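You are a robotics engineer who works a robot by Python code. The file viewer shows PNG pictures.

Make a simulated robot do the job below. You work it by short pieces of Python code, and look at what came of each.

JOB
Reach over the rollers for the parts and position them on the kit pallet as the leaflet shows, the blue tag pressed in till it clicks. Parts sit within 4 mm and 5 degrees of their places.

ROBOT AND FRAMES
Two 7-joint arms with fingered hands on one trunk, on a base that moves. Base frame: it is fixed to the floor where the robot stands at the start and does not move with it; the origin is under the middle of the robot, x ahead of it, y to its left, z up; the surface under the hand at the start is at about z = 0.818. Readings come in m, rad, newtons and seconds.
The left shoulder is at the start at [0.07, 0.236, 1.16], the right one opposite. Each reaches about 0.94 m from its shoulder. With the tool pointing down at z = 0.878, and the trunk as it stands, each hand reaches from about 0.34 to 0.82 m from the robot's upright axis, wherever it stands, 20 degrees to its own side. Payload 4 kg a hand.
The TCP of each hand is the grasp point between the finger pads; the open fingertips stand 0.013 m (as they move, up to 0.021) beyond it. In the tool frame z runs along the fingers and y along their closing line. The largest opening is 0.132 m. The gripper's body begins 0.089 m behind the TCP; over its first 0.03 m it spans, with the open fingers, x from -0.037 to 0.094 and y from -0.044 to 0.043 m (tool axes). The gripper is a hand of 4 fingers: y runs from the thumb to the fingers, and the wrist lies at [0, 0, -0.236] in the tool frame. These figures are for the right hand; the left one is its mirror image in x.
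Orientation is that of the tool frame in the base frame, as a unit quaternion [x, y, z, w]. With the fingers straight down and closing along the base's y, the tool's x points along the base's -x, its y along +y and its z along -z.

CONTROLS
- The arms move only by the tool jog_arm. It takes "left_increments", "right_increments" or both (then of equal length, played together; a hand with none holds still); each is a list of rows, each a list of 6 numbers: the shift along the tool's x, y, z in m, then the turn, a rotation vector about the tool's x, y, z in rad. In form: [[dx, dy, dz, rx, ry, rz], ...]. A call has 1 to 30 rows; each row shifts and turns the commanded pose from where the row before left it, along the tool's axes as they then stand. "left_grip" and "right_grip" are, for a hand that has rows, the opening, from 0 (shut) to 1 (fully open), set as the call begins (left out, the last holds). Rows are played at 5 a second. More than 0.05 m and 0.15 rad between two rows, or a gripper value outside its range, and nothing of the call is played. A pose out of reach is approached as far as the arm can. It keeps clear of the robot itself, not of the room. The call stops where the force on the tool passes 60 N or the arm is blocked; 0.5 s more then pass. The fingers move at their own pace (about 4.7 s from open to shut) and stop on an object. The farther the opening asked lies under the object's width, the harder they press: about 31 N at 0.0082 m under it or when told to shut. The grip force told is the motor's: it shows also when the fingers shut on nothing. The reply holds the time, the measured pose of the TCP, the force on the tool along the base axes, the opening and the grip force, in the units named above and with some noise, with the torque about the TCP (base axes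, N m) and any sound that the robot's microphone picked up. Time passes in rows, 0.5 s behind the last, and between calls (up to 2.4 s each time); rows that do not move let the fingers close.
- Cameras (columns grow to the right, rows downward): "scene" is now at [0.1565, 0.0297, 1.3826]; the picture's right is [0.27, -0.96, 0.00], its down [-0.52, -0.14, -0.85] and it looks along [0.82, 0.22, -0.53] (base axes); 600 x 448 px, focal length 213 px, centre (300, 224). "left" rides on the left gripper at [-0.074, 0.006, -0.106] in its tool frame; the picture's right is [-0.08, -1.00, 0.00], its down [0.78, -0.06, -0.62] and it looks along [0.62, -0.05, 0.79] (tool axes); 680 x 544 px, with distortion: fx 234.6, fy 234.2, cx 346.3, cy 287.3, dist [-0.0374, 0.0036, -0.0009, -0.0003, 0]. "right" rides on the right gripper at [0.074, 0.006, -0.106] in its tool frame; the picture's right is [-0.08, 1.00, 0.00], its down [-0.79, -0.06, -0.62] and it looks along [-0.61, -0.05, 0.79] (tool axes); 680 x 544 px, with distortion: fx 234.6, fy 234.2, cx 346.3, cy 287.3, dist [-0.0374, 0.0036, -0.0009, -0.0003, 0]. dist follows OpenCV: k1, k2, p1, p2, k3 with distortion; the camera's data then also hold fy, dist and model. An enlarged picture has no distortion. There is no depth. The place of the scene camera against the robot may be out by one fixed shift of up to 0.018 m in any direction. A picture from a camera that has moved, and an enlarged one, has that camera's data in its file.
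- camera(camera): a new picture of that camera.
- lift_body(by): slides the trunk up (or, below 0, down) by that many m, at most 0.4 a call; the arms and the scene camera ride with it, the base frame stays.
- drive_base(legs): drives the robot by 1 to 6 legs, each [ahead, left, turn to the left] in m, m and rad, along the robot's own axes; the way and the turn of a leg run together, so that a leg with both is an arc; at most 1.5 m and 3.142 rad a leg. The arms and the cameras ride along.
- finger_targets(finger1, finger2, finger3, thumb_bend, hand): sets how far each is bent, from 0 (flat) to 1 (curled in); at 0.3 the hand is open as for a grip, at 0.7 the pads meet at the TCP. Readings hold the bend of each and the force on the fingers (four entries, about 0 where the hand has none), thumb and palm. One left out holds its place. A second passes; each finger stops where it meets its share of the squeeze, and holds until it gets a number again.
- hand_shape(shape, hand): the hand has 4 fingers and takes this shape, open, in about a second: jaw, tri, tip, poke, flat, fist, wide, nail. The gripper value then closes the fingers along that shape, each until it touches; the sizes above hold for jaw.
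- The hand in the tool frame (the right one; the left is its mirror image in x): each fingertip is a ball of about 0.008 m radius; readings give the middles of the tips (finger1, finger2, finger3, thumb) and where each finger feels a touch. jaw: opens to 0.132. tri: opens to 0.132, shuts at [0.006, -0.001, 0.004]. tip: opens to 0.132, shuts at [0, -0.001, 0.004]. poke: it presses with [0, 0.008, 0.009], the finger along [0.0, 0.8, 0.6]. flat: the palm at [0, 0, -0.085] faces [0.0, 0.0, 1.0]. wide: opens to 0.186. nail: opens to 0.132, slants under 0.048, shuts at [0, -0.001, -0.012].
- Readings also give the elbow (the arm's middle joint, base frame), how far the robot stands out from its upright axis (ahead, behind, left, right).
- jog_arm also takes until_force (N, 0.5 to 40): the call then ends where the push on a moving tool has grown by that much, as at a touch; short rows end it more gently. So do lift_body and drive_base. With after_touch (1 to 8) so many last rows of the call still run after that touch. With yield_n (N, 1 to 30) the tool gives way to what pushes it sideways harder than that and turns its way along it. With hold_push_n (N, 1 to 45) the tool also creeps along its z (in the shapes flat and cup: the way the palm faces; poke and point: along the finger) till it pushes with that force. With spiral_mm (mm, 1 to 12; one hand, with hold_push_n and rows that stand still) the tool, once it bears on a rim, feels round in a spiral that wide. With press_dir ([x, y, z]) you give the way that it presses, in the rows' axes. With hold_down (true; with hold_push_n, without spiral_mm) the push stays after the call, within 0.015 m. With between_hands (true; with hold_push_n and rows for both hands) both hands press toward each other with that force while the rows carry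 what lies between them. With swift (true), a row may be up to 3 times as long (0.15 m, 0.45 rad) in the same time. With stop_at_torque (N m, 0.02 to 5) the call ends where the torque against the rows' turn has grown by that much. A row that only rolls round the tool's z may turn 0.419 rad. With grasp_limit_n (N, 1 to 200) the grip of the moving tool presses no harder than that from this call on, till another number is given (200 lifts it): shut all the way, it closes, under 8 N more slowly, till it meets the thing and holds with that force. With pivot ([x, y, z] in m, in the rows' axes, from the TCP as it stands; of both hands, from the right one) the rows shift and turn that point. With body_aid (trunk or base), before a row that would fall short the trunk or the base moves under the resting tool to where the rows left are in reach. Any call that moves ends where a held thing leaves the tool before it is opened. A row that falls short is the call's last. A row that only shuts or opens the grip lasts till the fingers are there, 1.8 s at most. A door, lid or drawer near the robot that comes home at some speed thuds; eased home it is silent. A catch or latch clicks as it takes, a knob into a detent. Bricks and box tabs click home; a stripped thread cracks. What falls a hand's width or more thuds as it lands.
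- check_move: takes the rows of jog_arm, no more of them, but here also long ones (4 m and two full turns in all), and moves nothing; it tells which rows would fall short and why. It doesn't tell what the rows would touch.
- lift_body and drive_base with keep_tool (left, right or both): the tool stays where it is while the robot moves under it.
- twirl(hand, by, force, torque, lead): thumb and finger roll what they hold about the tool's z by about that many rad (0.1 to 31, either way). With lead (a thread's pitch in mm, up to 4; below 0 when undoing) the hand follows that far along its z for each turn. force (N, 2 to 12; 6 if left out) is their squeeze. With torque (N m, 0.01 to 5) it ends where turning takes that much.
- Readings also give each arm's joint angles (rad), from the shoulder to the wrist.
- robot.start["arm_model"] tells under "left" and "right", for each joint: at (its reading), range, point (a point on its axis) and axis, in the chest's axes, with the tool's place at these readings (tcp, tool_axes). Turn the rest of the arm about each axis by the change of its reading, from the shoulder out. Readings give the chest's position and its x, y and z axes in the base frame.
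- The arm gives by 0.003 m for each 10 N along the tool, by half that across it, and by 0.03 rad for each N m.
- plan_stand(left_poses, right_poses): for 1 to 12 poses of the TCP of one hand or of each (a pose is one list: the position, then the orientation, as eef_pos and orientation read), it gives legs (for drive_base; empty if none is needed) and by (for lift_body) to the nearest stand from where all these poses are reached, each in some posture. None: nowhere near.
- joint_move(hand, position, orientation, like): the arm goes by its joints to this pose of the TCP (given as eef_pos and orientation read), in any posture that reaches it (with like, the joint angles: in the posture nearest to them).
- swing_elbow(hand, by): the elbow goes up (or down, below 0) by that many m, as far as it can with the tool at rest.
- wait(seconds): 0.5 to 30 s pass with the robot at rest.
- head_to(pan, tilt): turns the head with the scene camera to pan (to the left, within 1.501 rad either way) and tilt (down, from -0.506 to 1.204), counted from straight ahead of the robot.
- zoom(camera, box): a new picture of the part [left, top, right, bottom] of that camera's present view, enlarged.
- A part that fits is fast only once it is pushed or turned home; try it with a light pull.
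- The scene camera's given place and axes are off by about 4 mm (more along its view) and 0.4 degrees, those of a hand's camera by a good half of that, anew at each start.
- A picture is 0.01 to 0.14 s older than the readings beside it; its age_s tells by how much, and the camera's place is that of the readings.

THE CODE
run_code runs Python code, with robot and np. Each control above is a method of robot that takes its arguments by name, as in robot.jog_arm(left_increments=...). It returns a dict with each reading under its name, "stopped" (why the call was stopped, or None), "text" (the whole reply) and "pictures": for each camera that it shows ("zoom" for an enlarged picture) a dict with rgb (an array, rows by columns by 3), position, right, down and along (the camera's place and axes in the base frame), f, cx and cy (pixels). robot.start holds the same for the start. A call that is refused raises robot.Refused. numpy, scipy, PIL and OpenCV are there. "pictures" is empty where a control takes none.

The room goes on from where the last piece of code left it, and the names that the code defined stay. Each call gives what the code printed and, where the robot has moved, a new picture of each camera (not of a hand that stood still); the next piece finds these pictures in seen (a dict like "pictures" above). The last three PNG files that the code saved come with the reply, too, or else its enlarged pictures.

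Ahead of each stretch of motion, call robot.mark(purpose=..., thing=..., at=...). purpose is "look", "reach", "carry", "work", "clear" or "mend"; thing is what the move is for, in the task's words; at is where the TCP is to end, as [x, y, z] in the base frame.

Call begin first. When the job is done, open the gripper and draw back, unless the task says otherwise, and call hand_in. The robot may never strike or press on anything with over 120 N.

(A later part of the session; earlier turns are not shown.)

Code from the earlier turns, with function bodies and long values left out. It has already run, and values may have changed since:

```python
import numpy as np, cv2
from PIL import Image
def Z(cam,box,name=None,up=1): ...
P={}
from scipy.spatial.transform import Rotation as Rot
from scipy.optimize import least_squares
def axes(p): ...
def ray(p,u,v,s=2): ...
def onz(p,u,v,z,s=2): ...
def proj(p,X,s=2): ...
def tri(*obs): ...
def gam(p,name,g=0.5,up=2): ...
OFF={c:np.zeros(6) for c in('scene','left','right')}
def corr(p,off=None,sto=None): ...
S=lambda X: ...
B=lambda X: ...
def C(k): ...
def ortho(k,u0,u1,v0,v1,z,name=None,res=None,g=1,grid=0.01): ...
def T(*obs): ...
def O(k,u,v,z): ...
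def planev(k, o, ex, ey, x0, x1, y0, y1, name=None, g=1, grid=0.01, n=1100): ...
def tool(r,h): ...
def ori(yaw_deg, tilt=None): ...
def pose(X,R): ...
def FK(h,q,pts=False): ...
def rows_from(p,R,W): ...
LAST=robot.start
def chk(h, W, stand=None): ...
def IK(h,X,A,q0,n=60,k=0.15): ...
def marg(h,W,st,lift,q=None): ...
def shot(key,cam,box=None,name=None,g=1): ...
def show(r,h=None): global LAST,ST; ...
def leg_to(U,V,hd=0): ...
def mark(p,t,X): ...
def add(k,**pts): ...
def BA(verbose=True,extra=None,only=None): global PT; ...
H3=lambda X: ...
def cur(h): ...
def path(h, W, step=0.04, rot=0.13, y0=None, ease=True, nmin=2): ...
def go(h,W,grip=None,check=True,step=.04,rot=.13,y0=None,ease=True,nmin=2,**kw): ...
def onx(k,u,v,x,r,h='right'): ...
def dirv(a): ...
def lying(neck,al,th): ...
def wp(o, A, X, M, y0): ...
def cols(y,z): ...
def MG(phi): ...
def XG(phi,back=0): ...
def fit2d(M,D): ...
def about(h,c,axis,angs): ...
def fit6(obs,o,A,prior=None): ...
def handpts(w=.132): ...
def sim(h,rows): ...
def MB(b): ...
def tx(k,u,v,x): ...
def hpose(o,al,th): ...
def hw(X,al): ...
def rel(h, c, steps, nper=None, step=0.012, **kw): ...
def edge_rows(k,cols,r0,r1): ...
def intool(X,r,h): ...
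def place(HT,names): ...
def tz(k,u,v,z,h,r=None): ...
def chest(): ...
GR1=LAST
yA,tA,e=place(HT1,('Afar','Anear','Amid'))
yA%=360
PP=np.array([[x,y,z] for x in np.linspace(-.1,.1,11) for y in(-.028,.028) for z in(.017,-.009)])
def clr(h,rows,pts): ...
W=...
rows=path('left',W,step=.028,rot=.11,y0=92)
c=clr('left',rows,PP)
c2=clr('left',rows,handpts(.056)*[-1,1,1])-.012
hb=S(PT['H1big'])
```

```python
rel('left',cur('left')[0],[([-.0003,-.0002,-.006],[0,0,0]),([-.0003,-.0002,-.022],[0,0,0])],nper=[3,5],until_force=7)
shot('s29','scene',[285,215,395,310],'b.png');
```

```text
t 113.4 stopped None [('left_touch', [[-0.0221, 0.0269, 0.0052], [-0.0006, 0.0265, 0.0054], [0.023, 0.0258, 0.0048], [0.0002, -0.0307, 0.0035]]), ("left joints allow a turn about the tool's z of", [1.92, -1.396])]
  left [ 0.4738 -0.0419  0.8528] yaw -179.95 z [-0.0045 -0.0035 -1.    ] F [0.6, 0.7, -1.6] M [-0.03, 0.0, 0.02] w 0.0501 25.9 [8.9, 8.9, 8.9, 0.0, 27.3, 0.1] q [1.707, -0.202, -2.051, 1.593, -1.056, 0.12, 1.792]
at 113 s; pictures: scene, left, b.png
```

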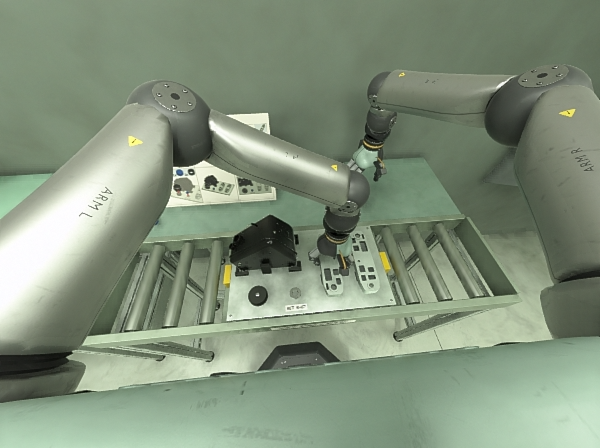

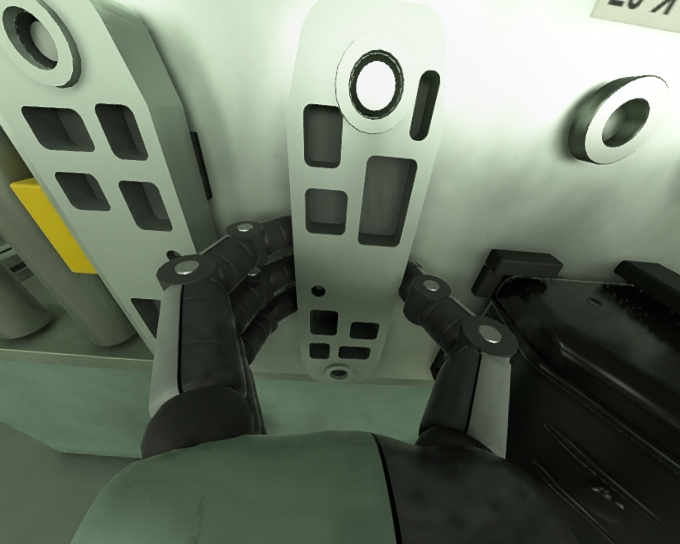

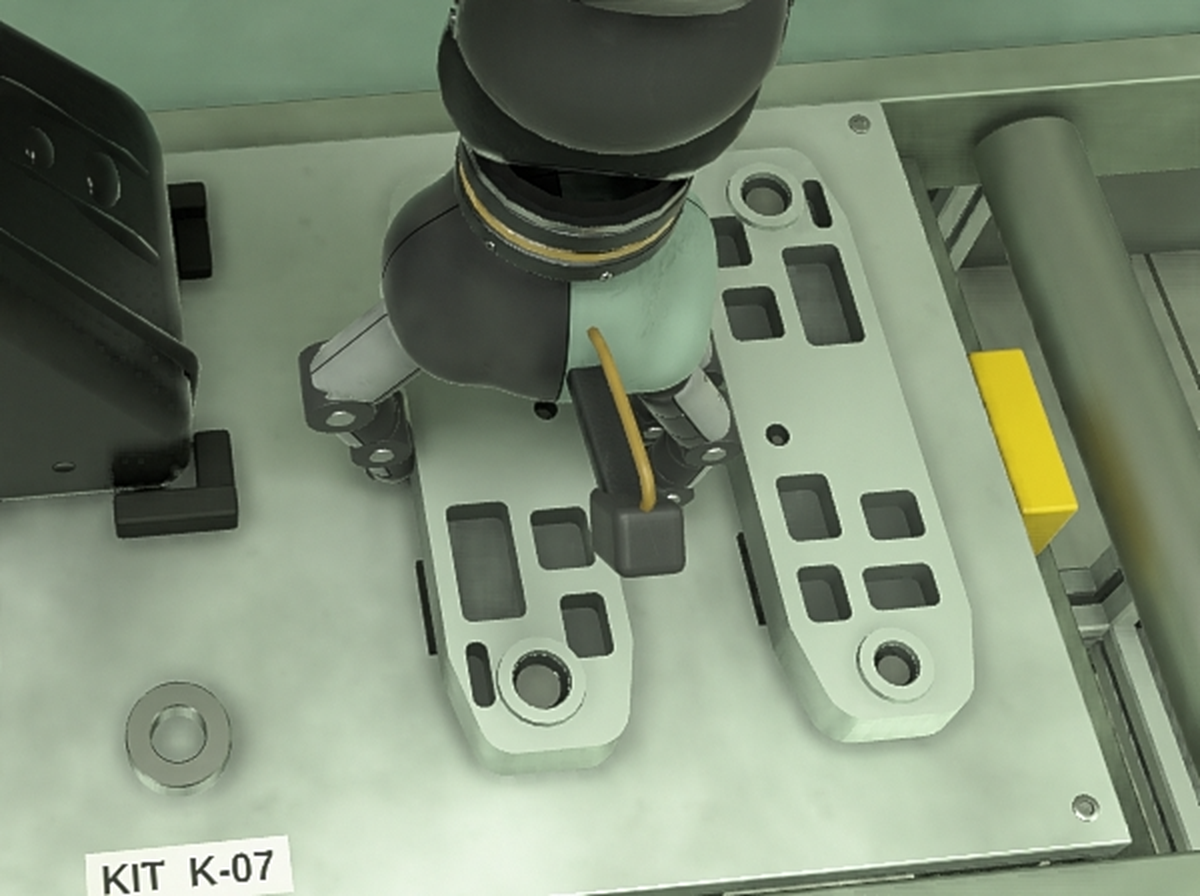

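```python
shot('l29s','left',[560,60,680,175])
mark('clear','near plate',[.473,-.04,.92])
r=robot.jog_arm(left_increments=[[0]*6]*2,left_grip=.072/.132); show(r,'left')
def circ(c,r,n=72):
    t=np.linspace(0,2*np.pi,n); return np.array(c)+r*np.c_[np.cos(t),np.sin(t),0*t]
def overlay(k,curves,g=1,cols=[(255,0,0),(255,255,0),(0,255,255),(255,0,255),(255,128,0)]):
    a=(255*(P[k]['rgb']/255.)**g).astype(np.uint8); im=cv2.resize(a,None,fx=2,fy=2,interpolation=cv2.INTER_CUBIC)
    for i,c in enumerate(curves): cv2.polylines(im,[((proj(C(k),B(c))-.5)*16).astype(np.int32)],False,cols[i%len(cols)],1,cv2.LINE_AA,4)
    return im
TG=S(PT['tag']); SK=S(PT['sock']); print(TG,SK)
cv=[circ(TG,.015),circ(TG-[0,0,.012],.015),circ(TG-[0,0,.020],.007)]
Image.fromarray(overlay('stag0',cv,.7)).save('a.png')
Image.fromarray(overlay('ltag0',cv,.7)).save('b.png')
ortho('l29s',.365,.415,.047,.097,SK[2],'c.png',grid=.005);
```

```text
t 115.0 stopped None [('left_mean force', [-0.17, -0.07, 0.26]), ('right_mean force', [-0.03, 0.01, -0.07]), ("left joints allow a turn about the tool's z of", [1.92, -1.396])]
  left [ 0.474  -0.0403  0.8519] yaw -179.95 z [-0.0042 -0.0015 -1.    ] F [0.2, -0.2, -0.4] M [-0.01, -0.01, 0.05] w 0.0718 0.1 [0.0, 0.0, 0.0, 0.1, 0.0, 0.0] q [1.705, -0.202, -2.053, 1.59, -1.056, 0.12, 1.791]
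[0.6927 0.5541 0.8409] [0.3906 0.0717 0.8437]
at 115 s; pictures: scene, left, a.png, b.png, c.png
```

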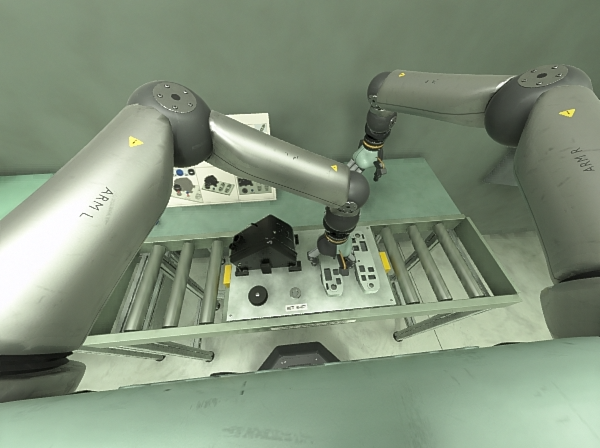

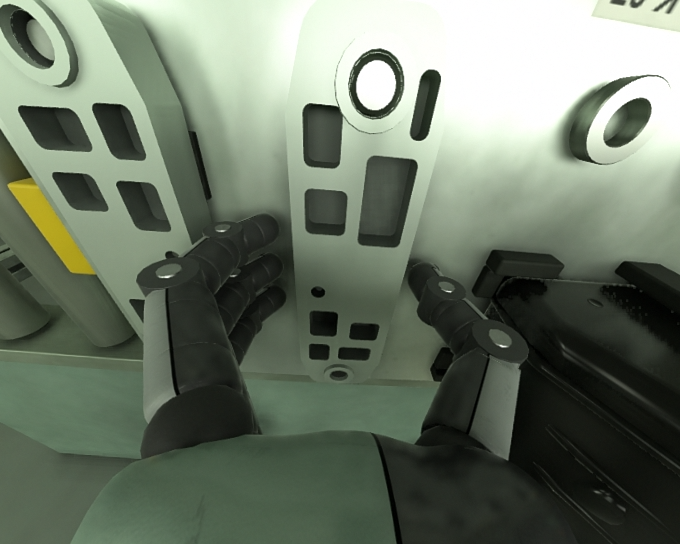

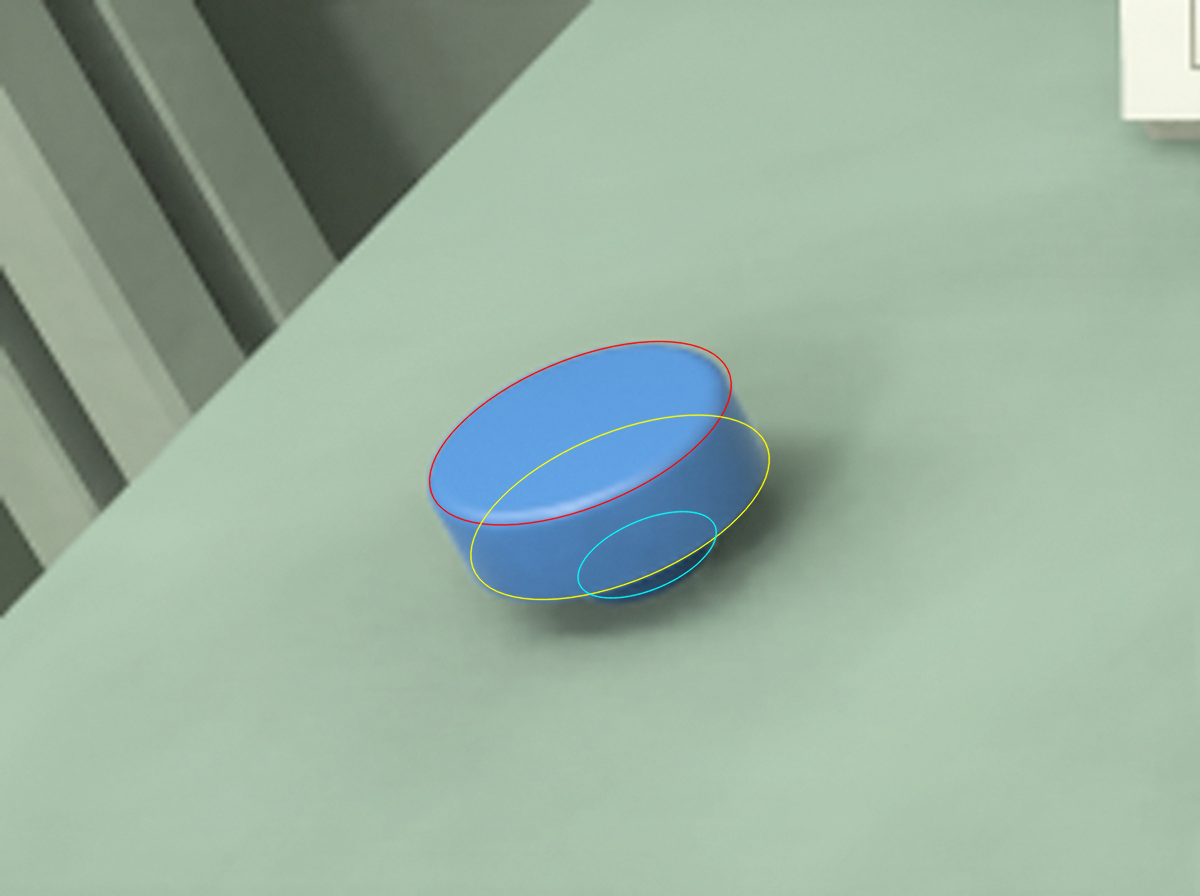

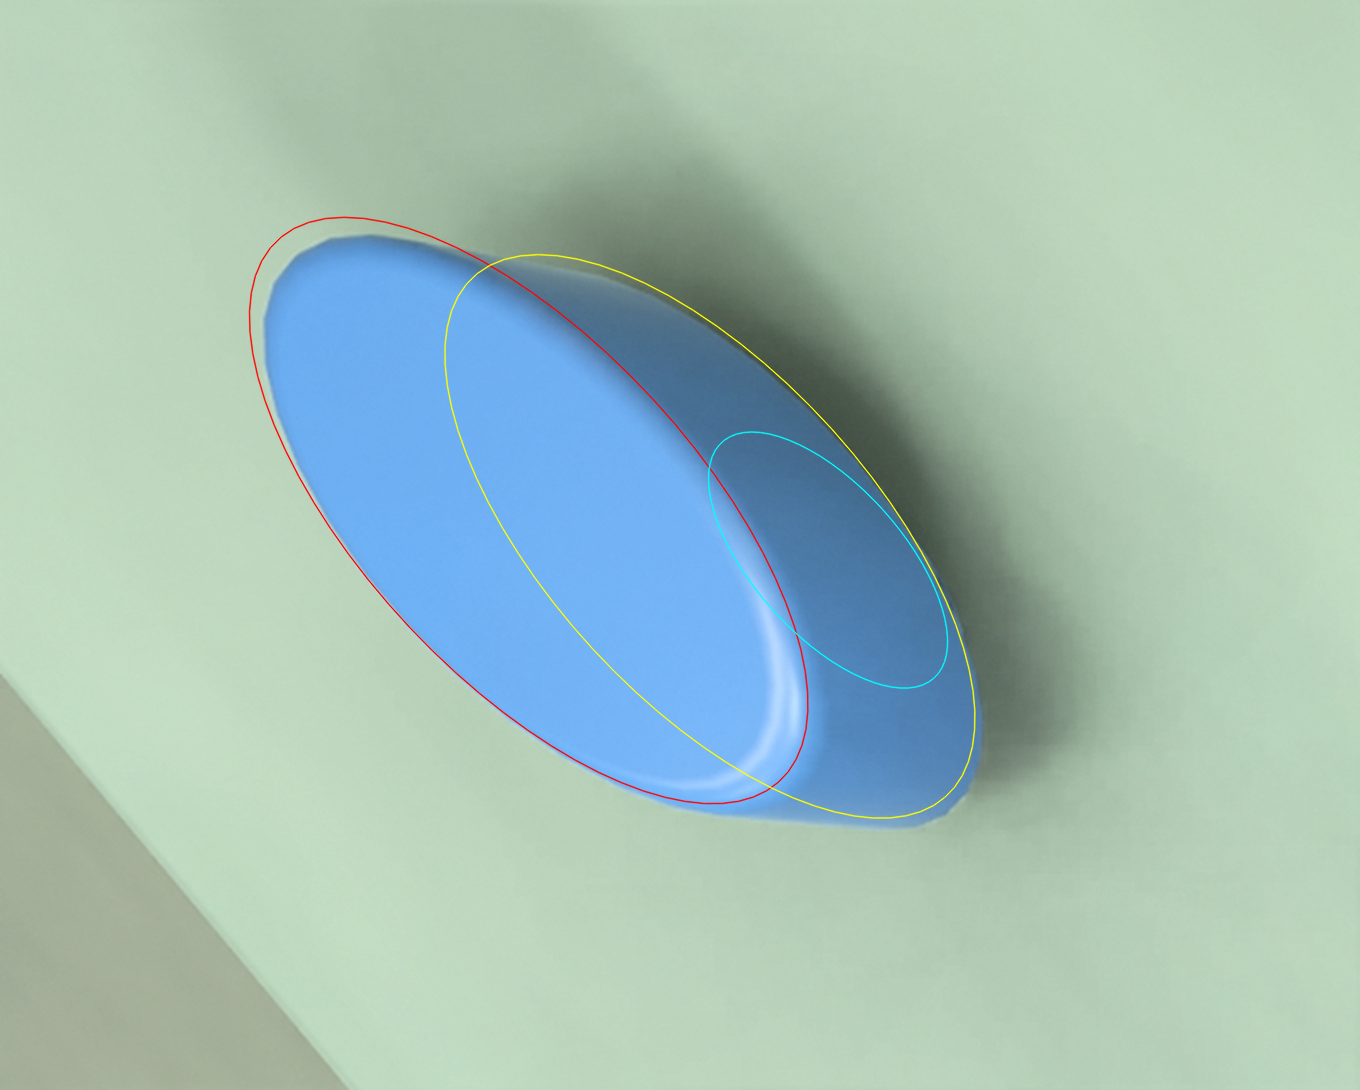

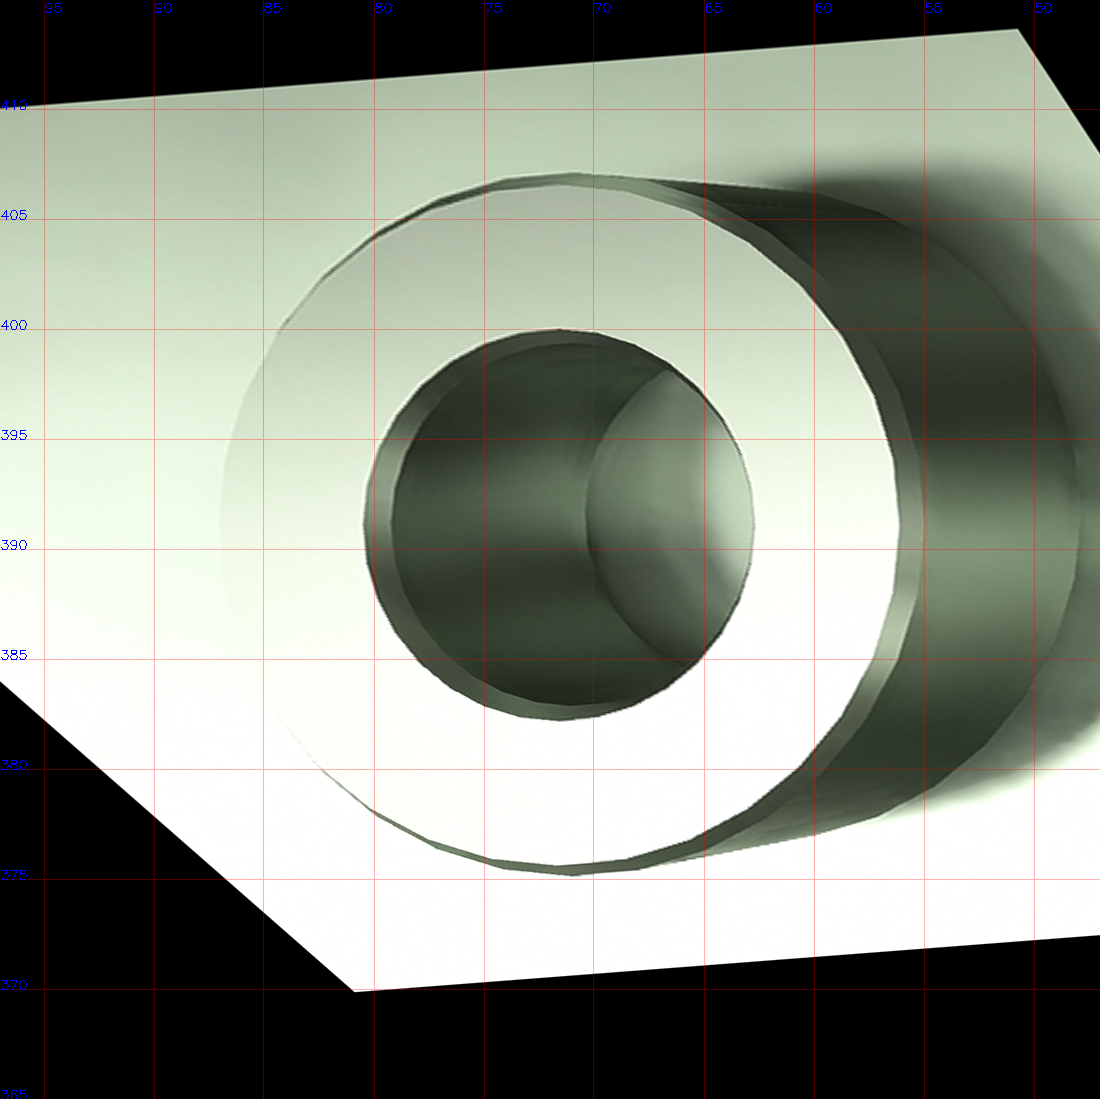

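```python
YT=110.
def tcp_for(X,yaw,off): return np.array(X)-S(ori(yaw).apply(off))
GT=tcp_for([TG[0],TG[1],.8348],YT,[-.007,-.001,.0045]); print(GT)
W=[([.476,-.04,.93],179),([.50,.0,1.02],172),([.575,.17,1.05],150),([.66,.45,.97],118),(GT+[0,0,.05],YT)]
rows=path('left',W,y0=180); c=clr('left',rows,handpts(.11)*[-1,1,1])-.012; print(c.min()); assert c.min()>.012
mark('reach','blue tag',GT)
go('left',W,y0=180)
show(robot.hand_shape(shape='tri',hand='left'),'left'); print(LAST['left_fingertips'])
shot('l30','left',[270,130,430,260],'a.png')
Image.fromarray(overlay('l30',cv[:2])).save('a.png')
shot('s30','scene',[215,205,405,335],'b.png');
```

```text
[0.6942 0.5472 0.8393]
0.021065519473729404
rows 22
every row is in reach
t 120.0 stopped None [("left joints allow a turn about the tool's z of", [2.269, -4.189])]
  left [0.6878 0.5501 0.8876] yaw 110.30 z [ 0.0028  0.0001 -1.    ] F [-0.3, 0.0, -0.2] M [-0.02, -0.06, -0.01] w 0.0718 0.0 [0.0, 0.1, 0.0, 0.0, 0.0, 0.0] q [1.709, 0.733, -2.197, 0.963, -1.169, 0.382, -0.942]
t 120.9 stopped None []
  left [0.6892 0.5514 0.8864] yaw 110.30 z [ 0.0028  0.0001 -1.    ] F [-0.1, 0.6, -0.2] M [0.01, 0.02, -0.05] w 0.1309 0.1 [0.0, 0.1, 0.0, 0.0, 0.0, 0.0] q [1.707, 0.731, -2.199, 0.956, -1.169, 0.384, -0.946]
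[[-0.0235, 0.0746, 0.0058], [0.0002, 0.0742, 0.0062], [0.0239, 0.0983, -0.0077], [-0.0001, -0.0732, 0.0037]]
at 121 s; pictures: scene, left, a.png, b.png
```

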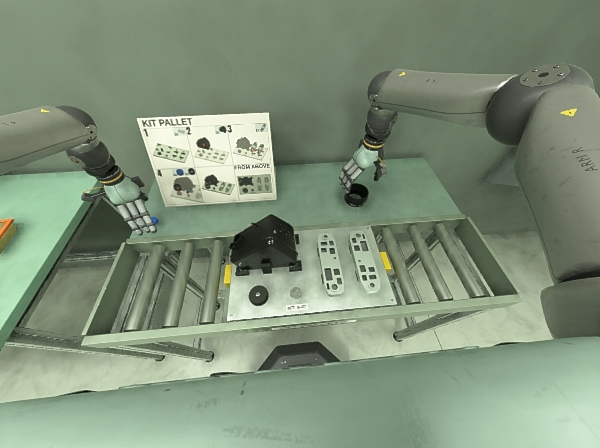

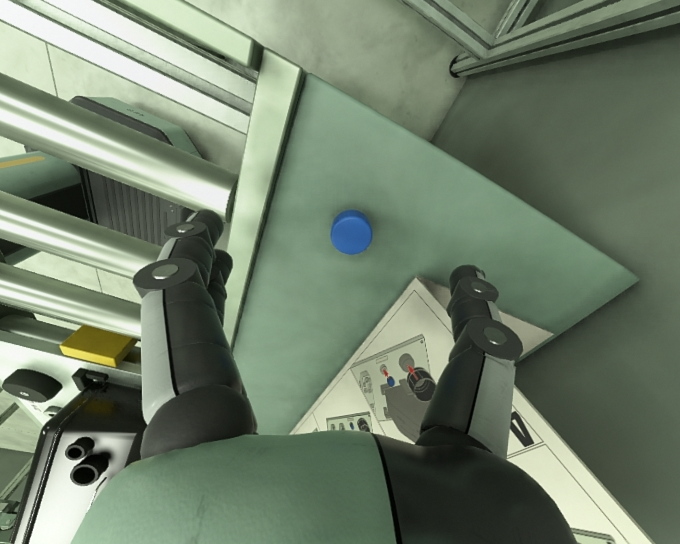

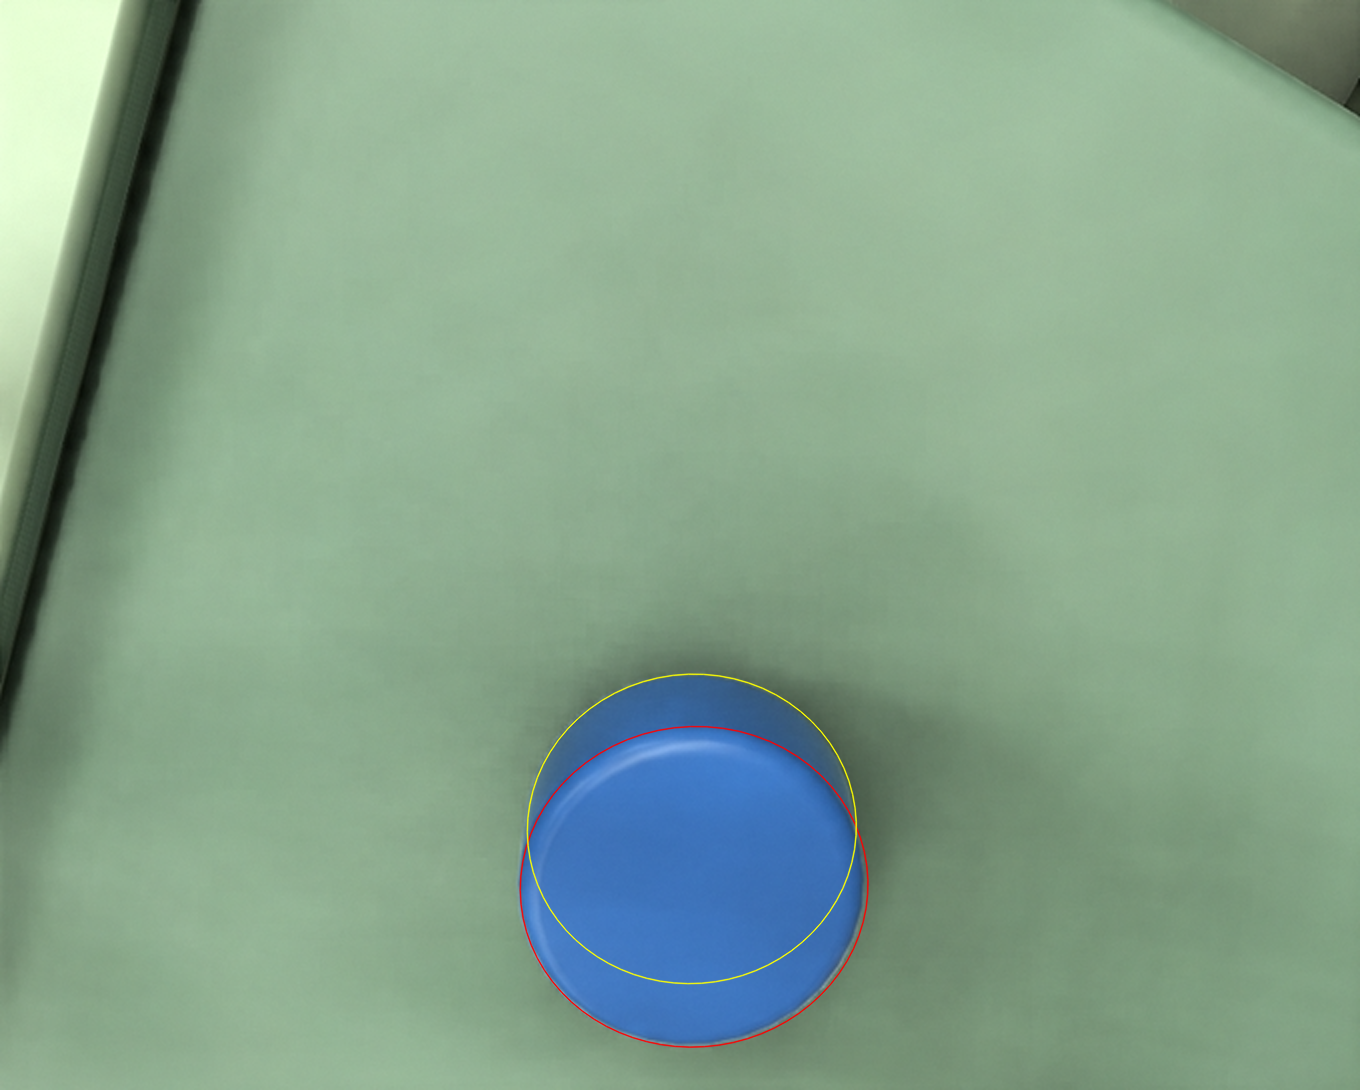

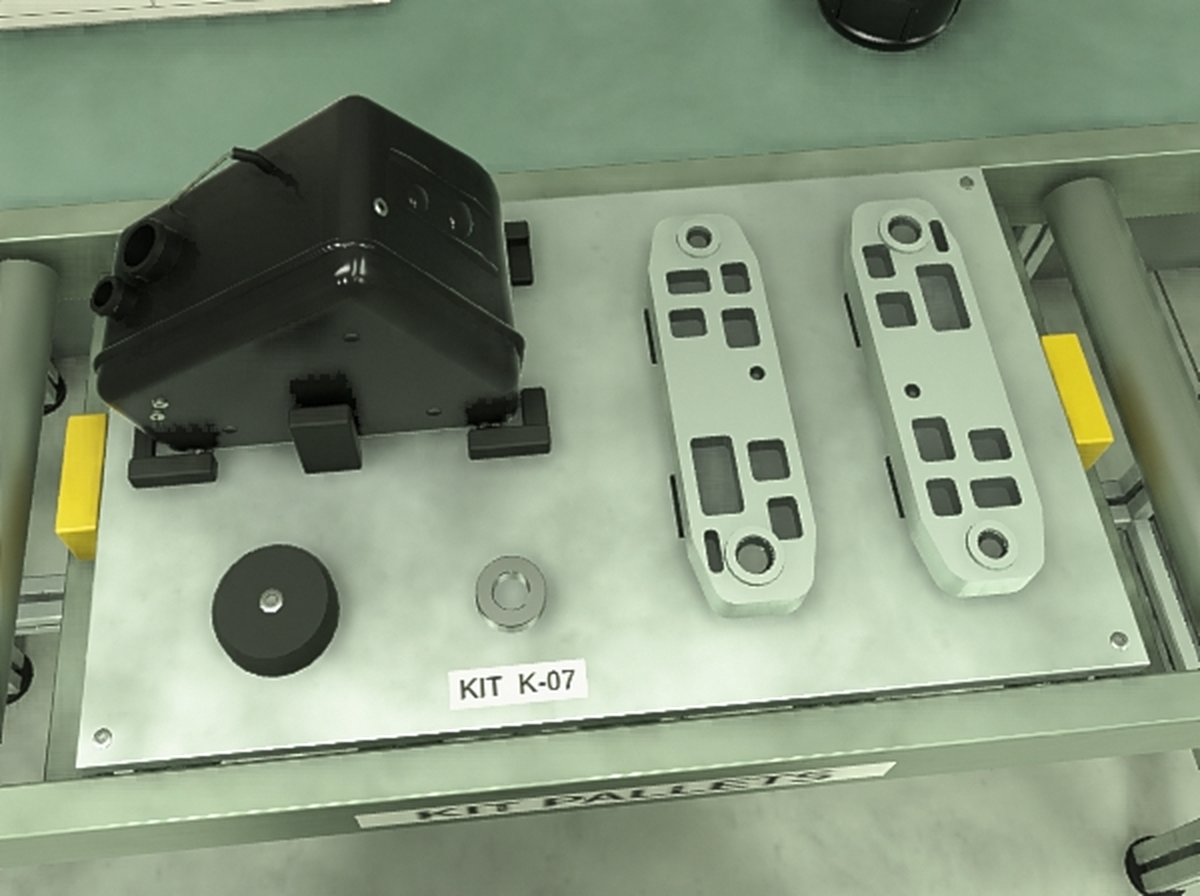

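```python
go('left',[(GT+[0,0,.025],YT),(GT+[0,0,.0005],YT)],grip=.048/.132,step=.004)
print(LAST['left_fingertips'],intool(TG,LAST,'left'))
shot('l31','left',[250,150,470,330]); Image.fromarray(overlay('l31',cv[:2],.7)).save('a.png')
```

```text
rows 14
every row is in reach
t 124.8 stopped None [("left joints allow a turn about the tool's z of", [2.269, -4.363])]
  left [0.6955 0.5429 0.8416] yaw 109.95 z [-0.0012 -0.0043 -1.    ] F [-0.1, 0.0, -0.1] M [-0.03, 0.06, 0.0] w 0.0479 0.0 [0.0, 0.0, 0.1, 0.0, 0.0, 0.0] q [1.6, 0.674, -2.196, 0.86, -1.096, 0.4, -0.949]
[[-0.0229, 0.032, 0.0045], [0.0, 0.0325, 0.0046], [0.0224, 0.1024, -0.0118], [0.0006, -0.0344, 0.003]] [-0.0115 -0.0012  0.0007]
at 125 s; pictures: scene, left, a.png
```

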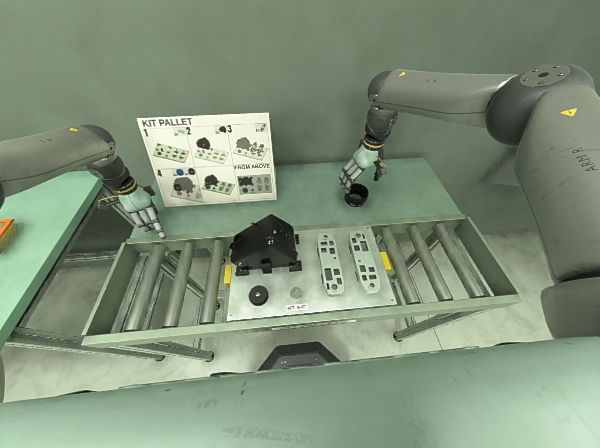

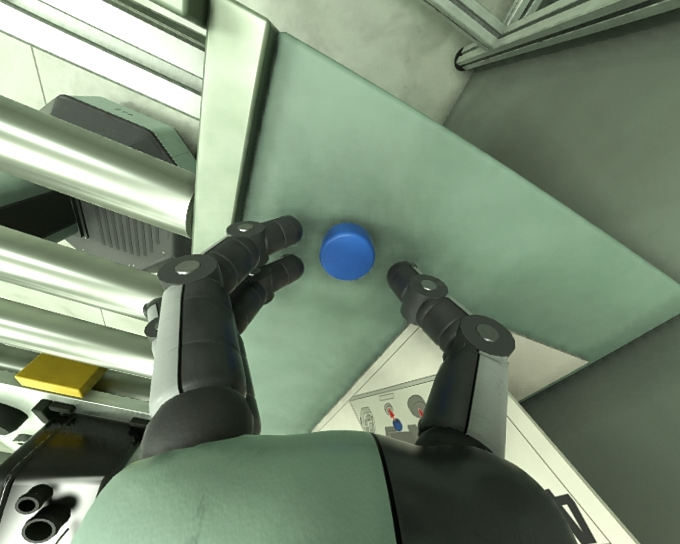

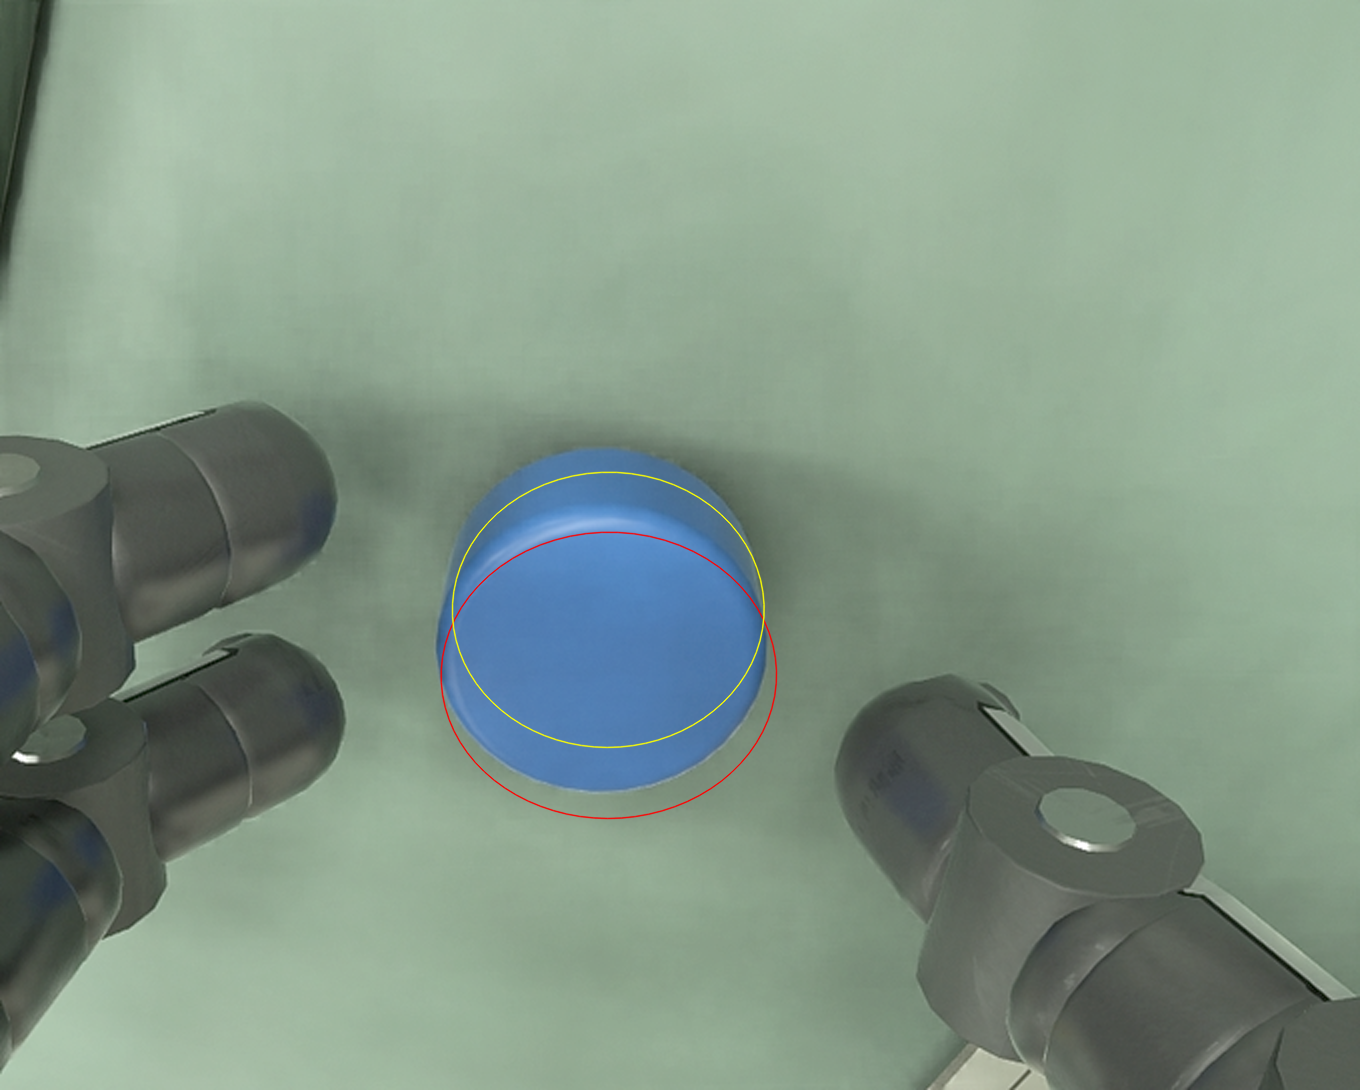

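```python
def camtool(k,h):
    # picture with its camera expressed in the tool frame (mean mount)
    q=dict(P[k]); q['position']=MNT[h][0]; q['right'],q['down'],q['along']=MNT[h][1].T; return q
MNT={}
for h,k,r in(('left','l31',LAST),):
    p,R=tool(r,h); c=corr(P[k],OFF,{}); MNT[h]=(R.inv().apply(c['position']-p),R.inv().as_matrix()@axes(c)); print(MNT[h][0])
p,R=tool(GR1,'left'); c=corr(P['l26'],OFF,{}); print(R.inv().apply(c['position']-p))
ang=np.linspace(0,2*np.pi,48,endpoint=False); DD=np.c_[np.cos(ang),np.sin(ang)]
TM=np.vstack([circ([0,0,z],r,96) for z,r in[(0,.0135),(.0004,.0145),(.0015,.015),(.0112,.015),(.012,.0143)]])
def blue(k):
    a=P[k]['rgb'].astype(int); m=((a[...,2]-a[...,1]>8)&(a[...,2]-a[...,0]>25)).astype(np.uint8)
    m=cv2.morphologyEx(m,cv2.MORPH_OPEN,np.ones((5,5),np.uint8))
    n,l,st,_=cv2.connectedComponentsWithStats(m); i=1+st[1:,4].argmax(); y,x=np.nonzero(l==i); return np.c_[x,y]+.5
def fittag(k,x0,tilt=False,use=None):
    q=camtool(k,'left'); s=(blue(k)@DD.T).max(0)+.4; use=np.ones(48,bool) if use is None else use
    f=lambda x:((proj(q,x[:3]+(Rot.from_rotvec([x[3],x[4],0]).apply(TM) if tilt else TM),1)@DD.T).max(0)-s)[use]
    r=least_squares(f,np.r_[x0,0,0] if tilt else x0,x_scale=.001,loss='soft_l1'); print('tag',r.x,'rms',r.fun.std()); return r.x
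t0=fittag('l31',[-.012,0,0]); fittag('l31',[-.012,0,0],True); fittag('l30',[-.004,0,.045])
q=camtool('l31','left'); im=cv2.resize((255*(P['l31']['rgb']/255.)**.7).astype(np.uint8),None,fx=2,fy=2)
sp=Rot.random(800,random_state=0).apply([0,0,1])
for t,r in(([-.023,.0322,.0048],.008),([0,.0322,.0048],.008),([0,-.0344,.0035],.0085)):
    cv2.polylines(im,[cv2.convexHull(proj(q,t+r*sp).astype(np.int32))],True,(255,0,0),1)
cv2.polylines(im,[cv2.convexHull(proj(q,t0+TM).astype(np.int32))],True,(255,255,0),1)
Image.fromarray(im).save('a.png')
shot('s31','scene',[125,195,185,245],'b.png',.7);
```

```text
[-0.0777  0.0049 -0.1058]
[-0.0761  0.0049 -0.1065]
tag [-0.0139 -0.0003  0.0006] rms 1.0530802653487836
tag [-0.0147 -0.0003  0.0009  0.0109  0.1155] rms 0.790521761470202
tag [-0.0055 -0.0041  0.0445] rms 0.8843664627950313
at 125 s; pictures: a.png, b.png
```

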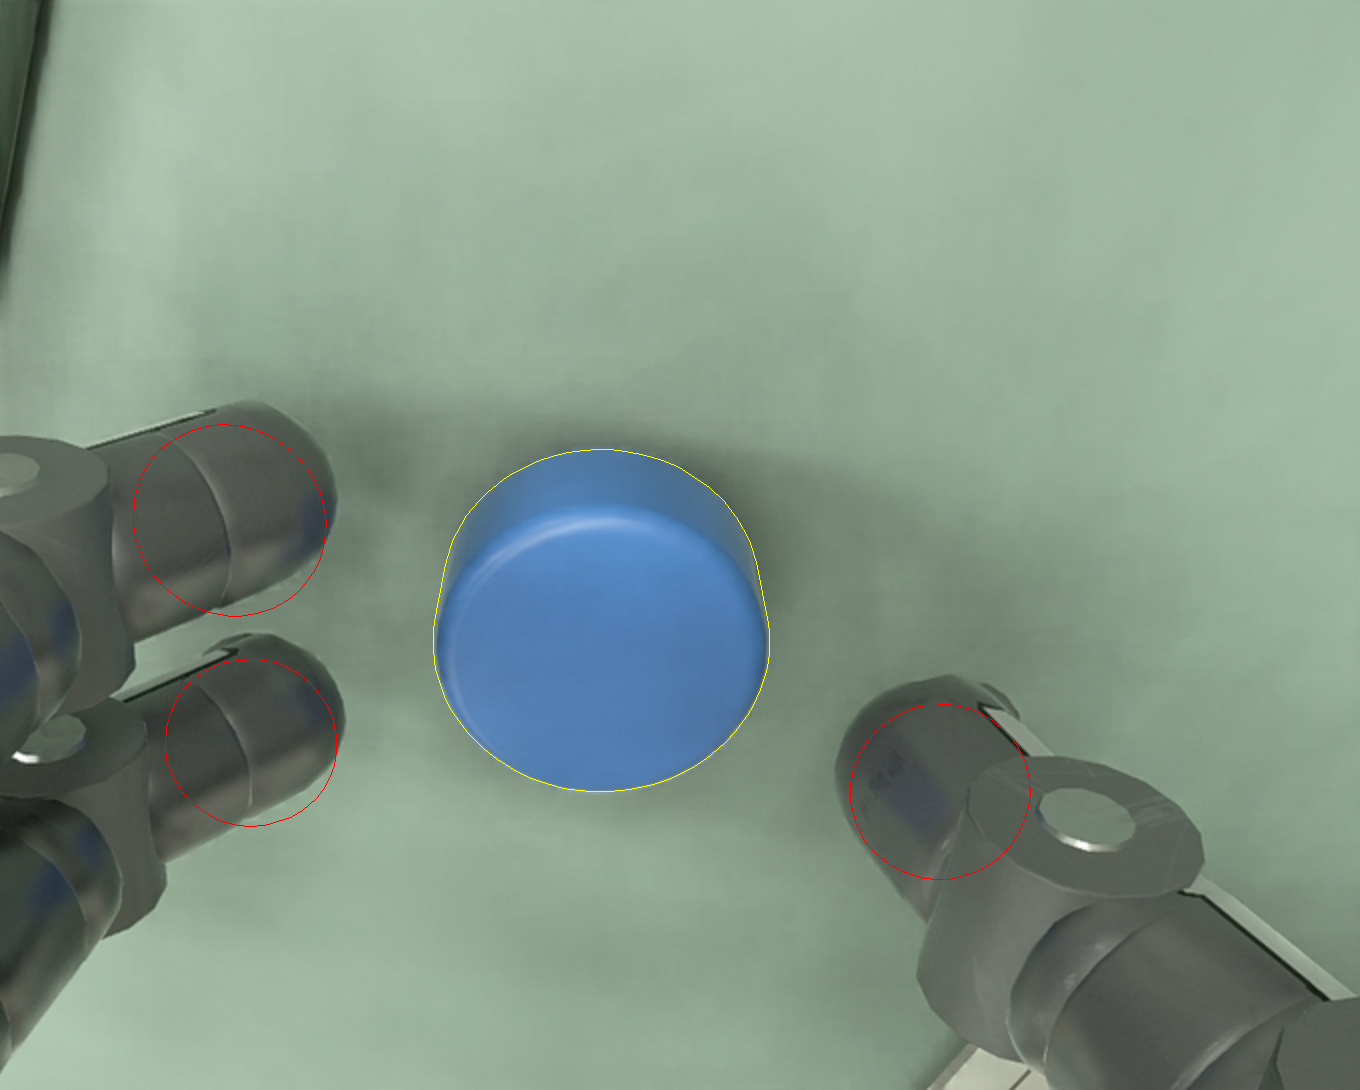

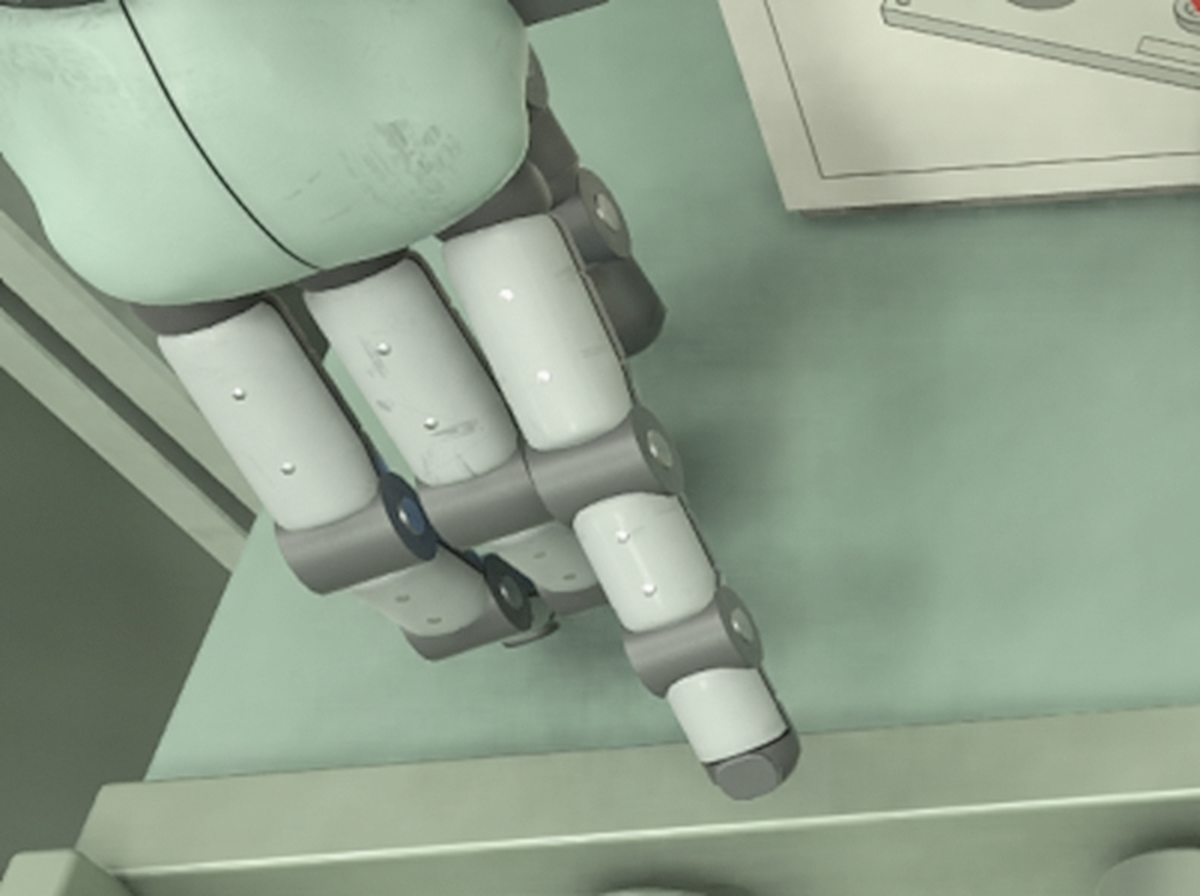

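```python
r=robot.jog_arm(left_increments=[[-.003,0,.0012,0,0,0],[-.0028,0,.0012,0,0,0]],left_grip=.038/.132); show(r,'left')
shot('l32','left',[250,150,470,330]); t1=fittag('l32',[-.007,0,0])
assert abs(t1[0]+.0078)<.0025 and abs(t1[2]+.0018)<.002
r=robot.jog_arm(left_increments=[[0]*6]*6,left_grip=.012/.132,grasp_limit_n=18); show(r,'left'); print(r['left_fingertips'])
shot('l33','left',[250,150,470,330],'a.png',.7); t2=fittag('l33',[-.007,0,0]); GRT=LAST
```

```text
t 125.7 stopped None [("left joints allow a turn about the tool's z of", [2.269, -4.363])]
  left [0.6938 0.5489 0.8406] yaw 109.95 z [-0.0012 -0.0043 -1.    ] F [0.1, -0.6, 1.0] M [0.02, 0.01, 0.0] w 0.0385 0.1 [0.0, 0.0, 0.0, 0.0, 0.0, 0.0] q [1.597, 0.681, -2.197, 0.859, -1.091, 0.401, -0.956]
tag [-0.0081 -0.0008 -0.002 ] rms 1.1884509151624199
t 127.9 stopped None [('left_mean force', [0.06, -0.07, 0.28]), ('left_touch', [[-0.0179, 0.0073, 0.0039], [-0.0019, 0.0134, 0.0059], None, [-0.0016, -0.0137, 0.0043]]), ('right_mean force', [-0.18, -0.06, 0.09]), ("left joints allow a turn about the tool's z of", [2.269, -4.363])]
  left [0.6934 0.5498 0.8408] yaw 109.95 z [-0.0012 -0.0043 -1.    ] F [-0.5, 0.4, 0.1] M [0.0, -0.02, 0.01] w 0.0218 12.6 [2.6, 6.8, 0.0, 0.0, 9.8, 0.0] q [1.599, 0.682, -2.197, 0.86, -1.093, 0.401, -0.956]
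[[-0.023, 0.013, 0.0022], [-0.0004, 0.0202, 0.0055], [0.0222, 0.0802, 0.0029], [0.0002, -0.0203, 0.0025]]
tag [-0.0081  0.0003 -0.0013] rms 3.3947914647755804
at 128 s; pictures: scene, left, a.png
```

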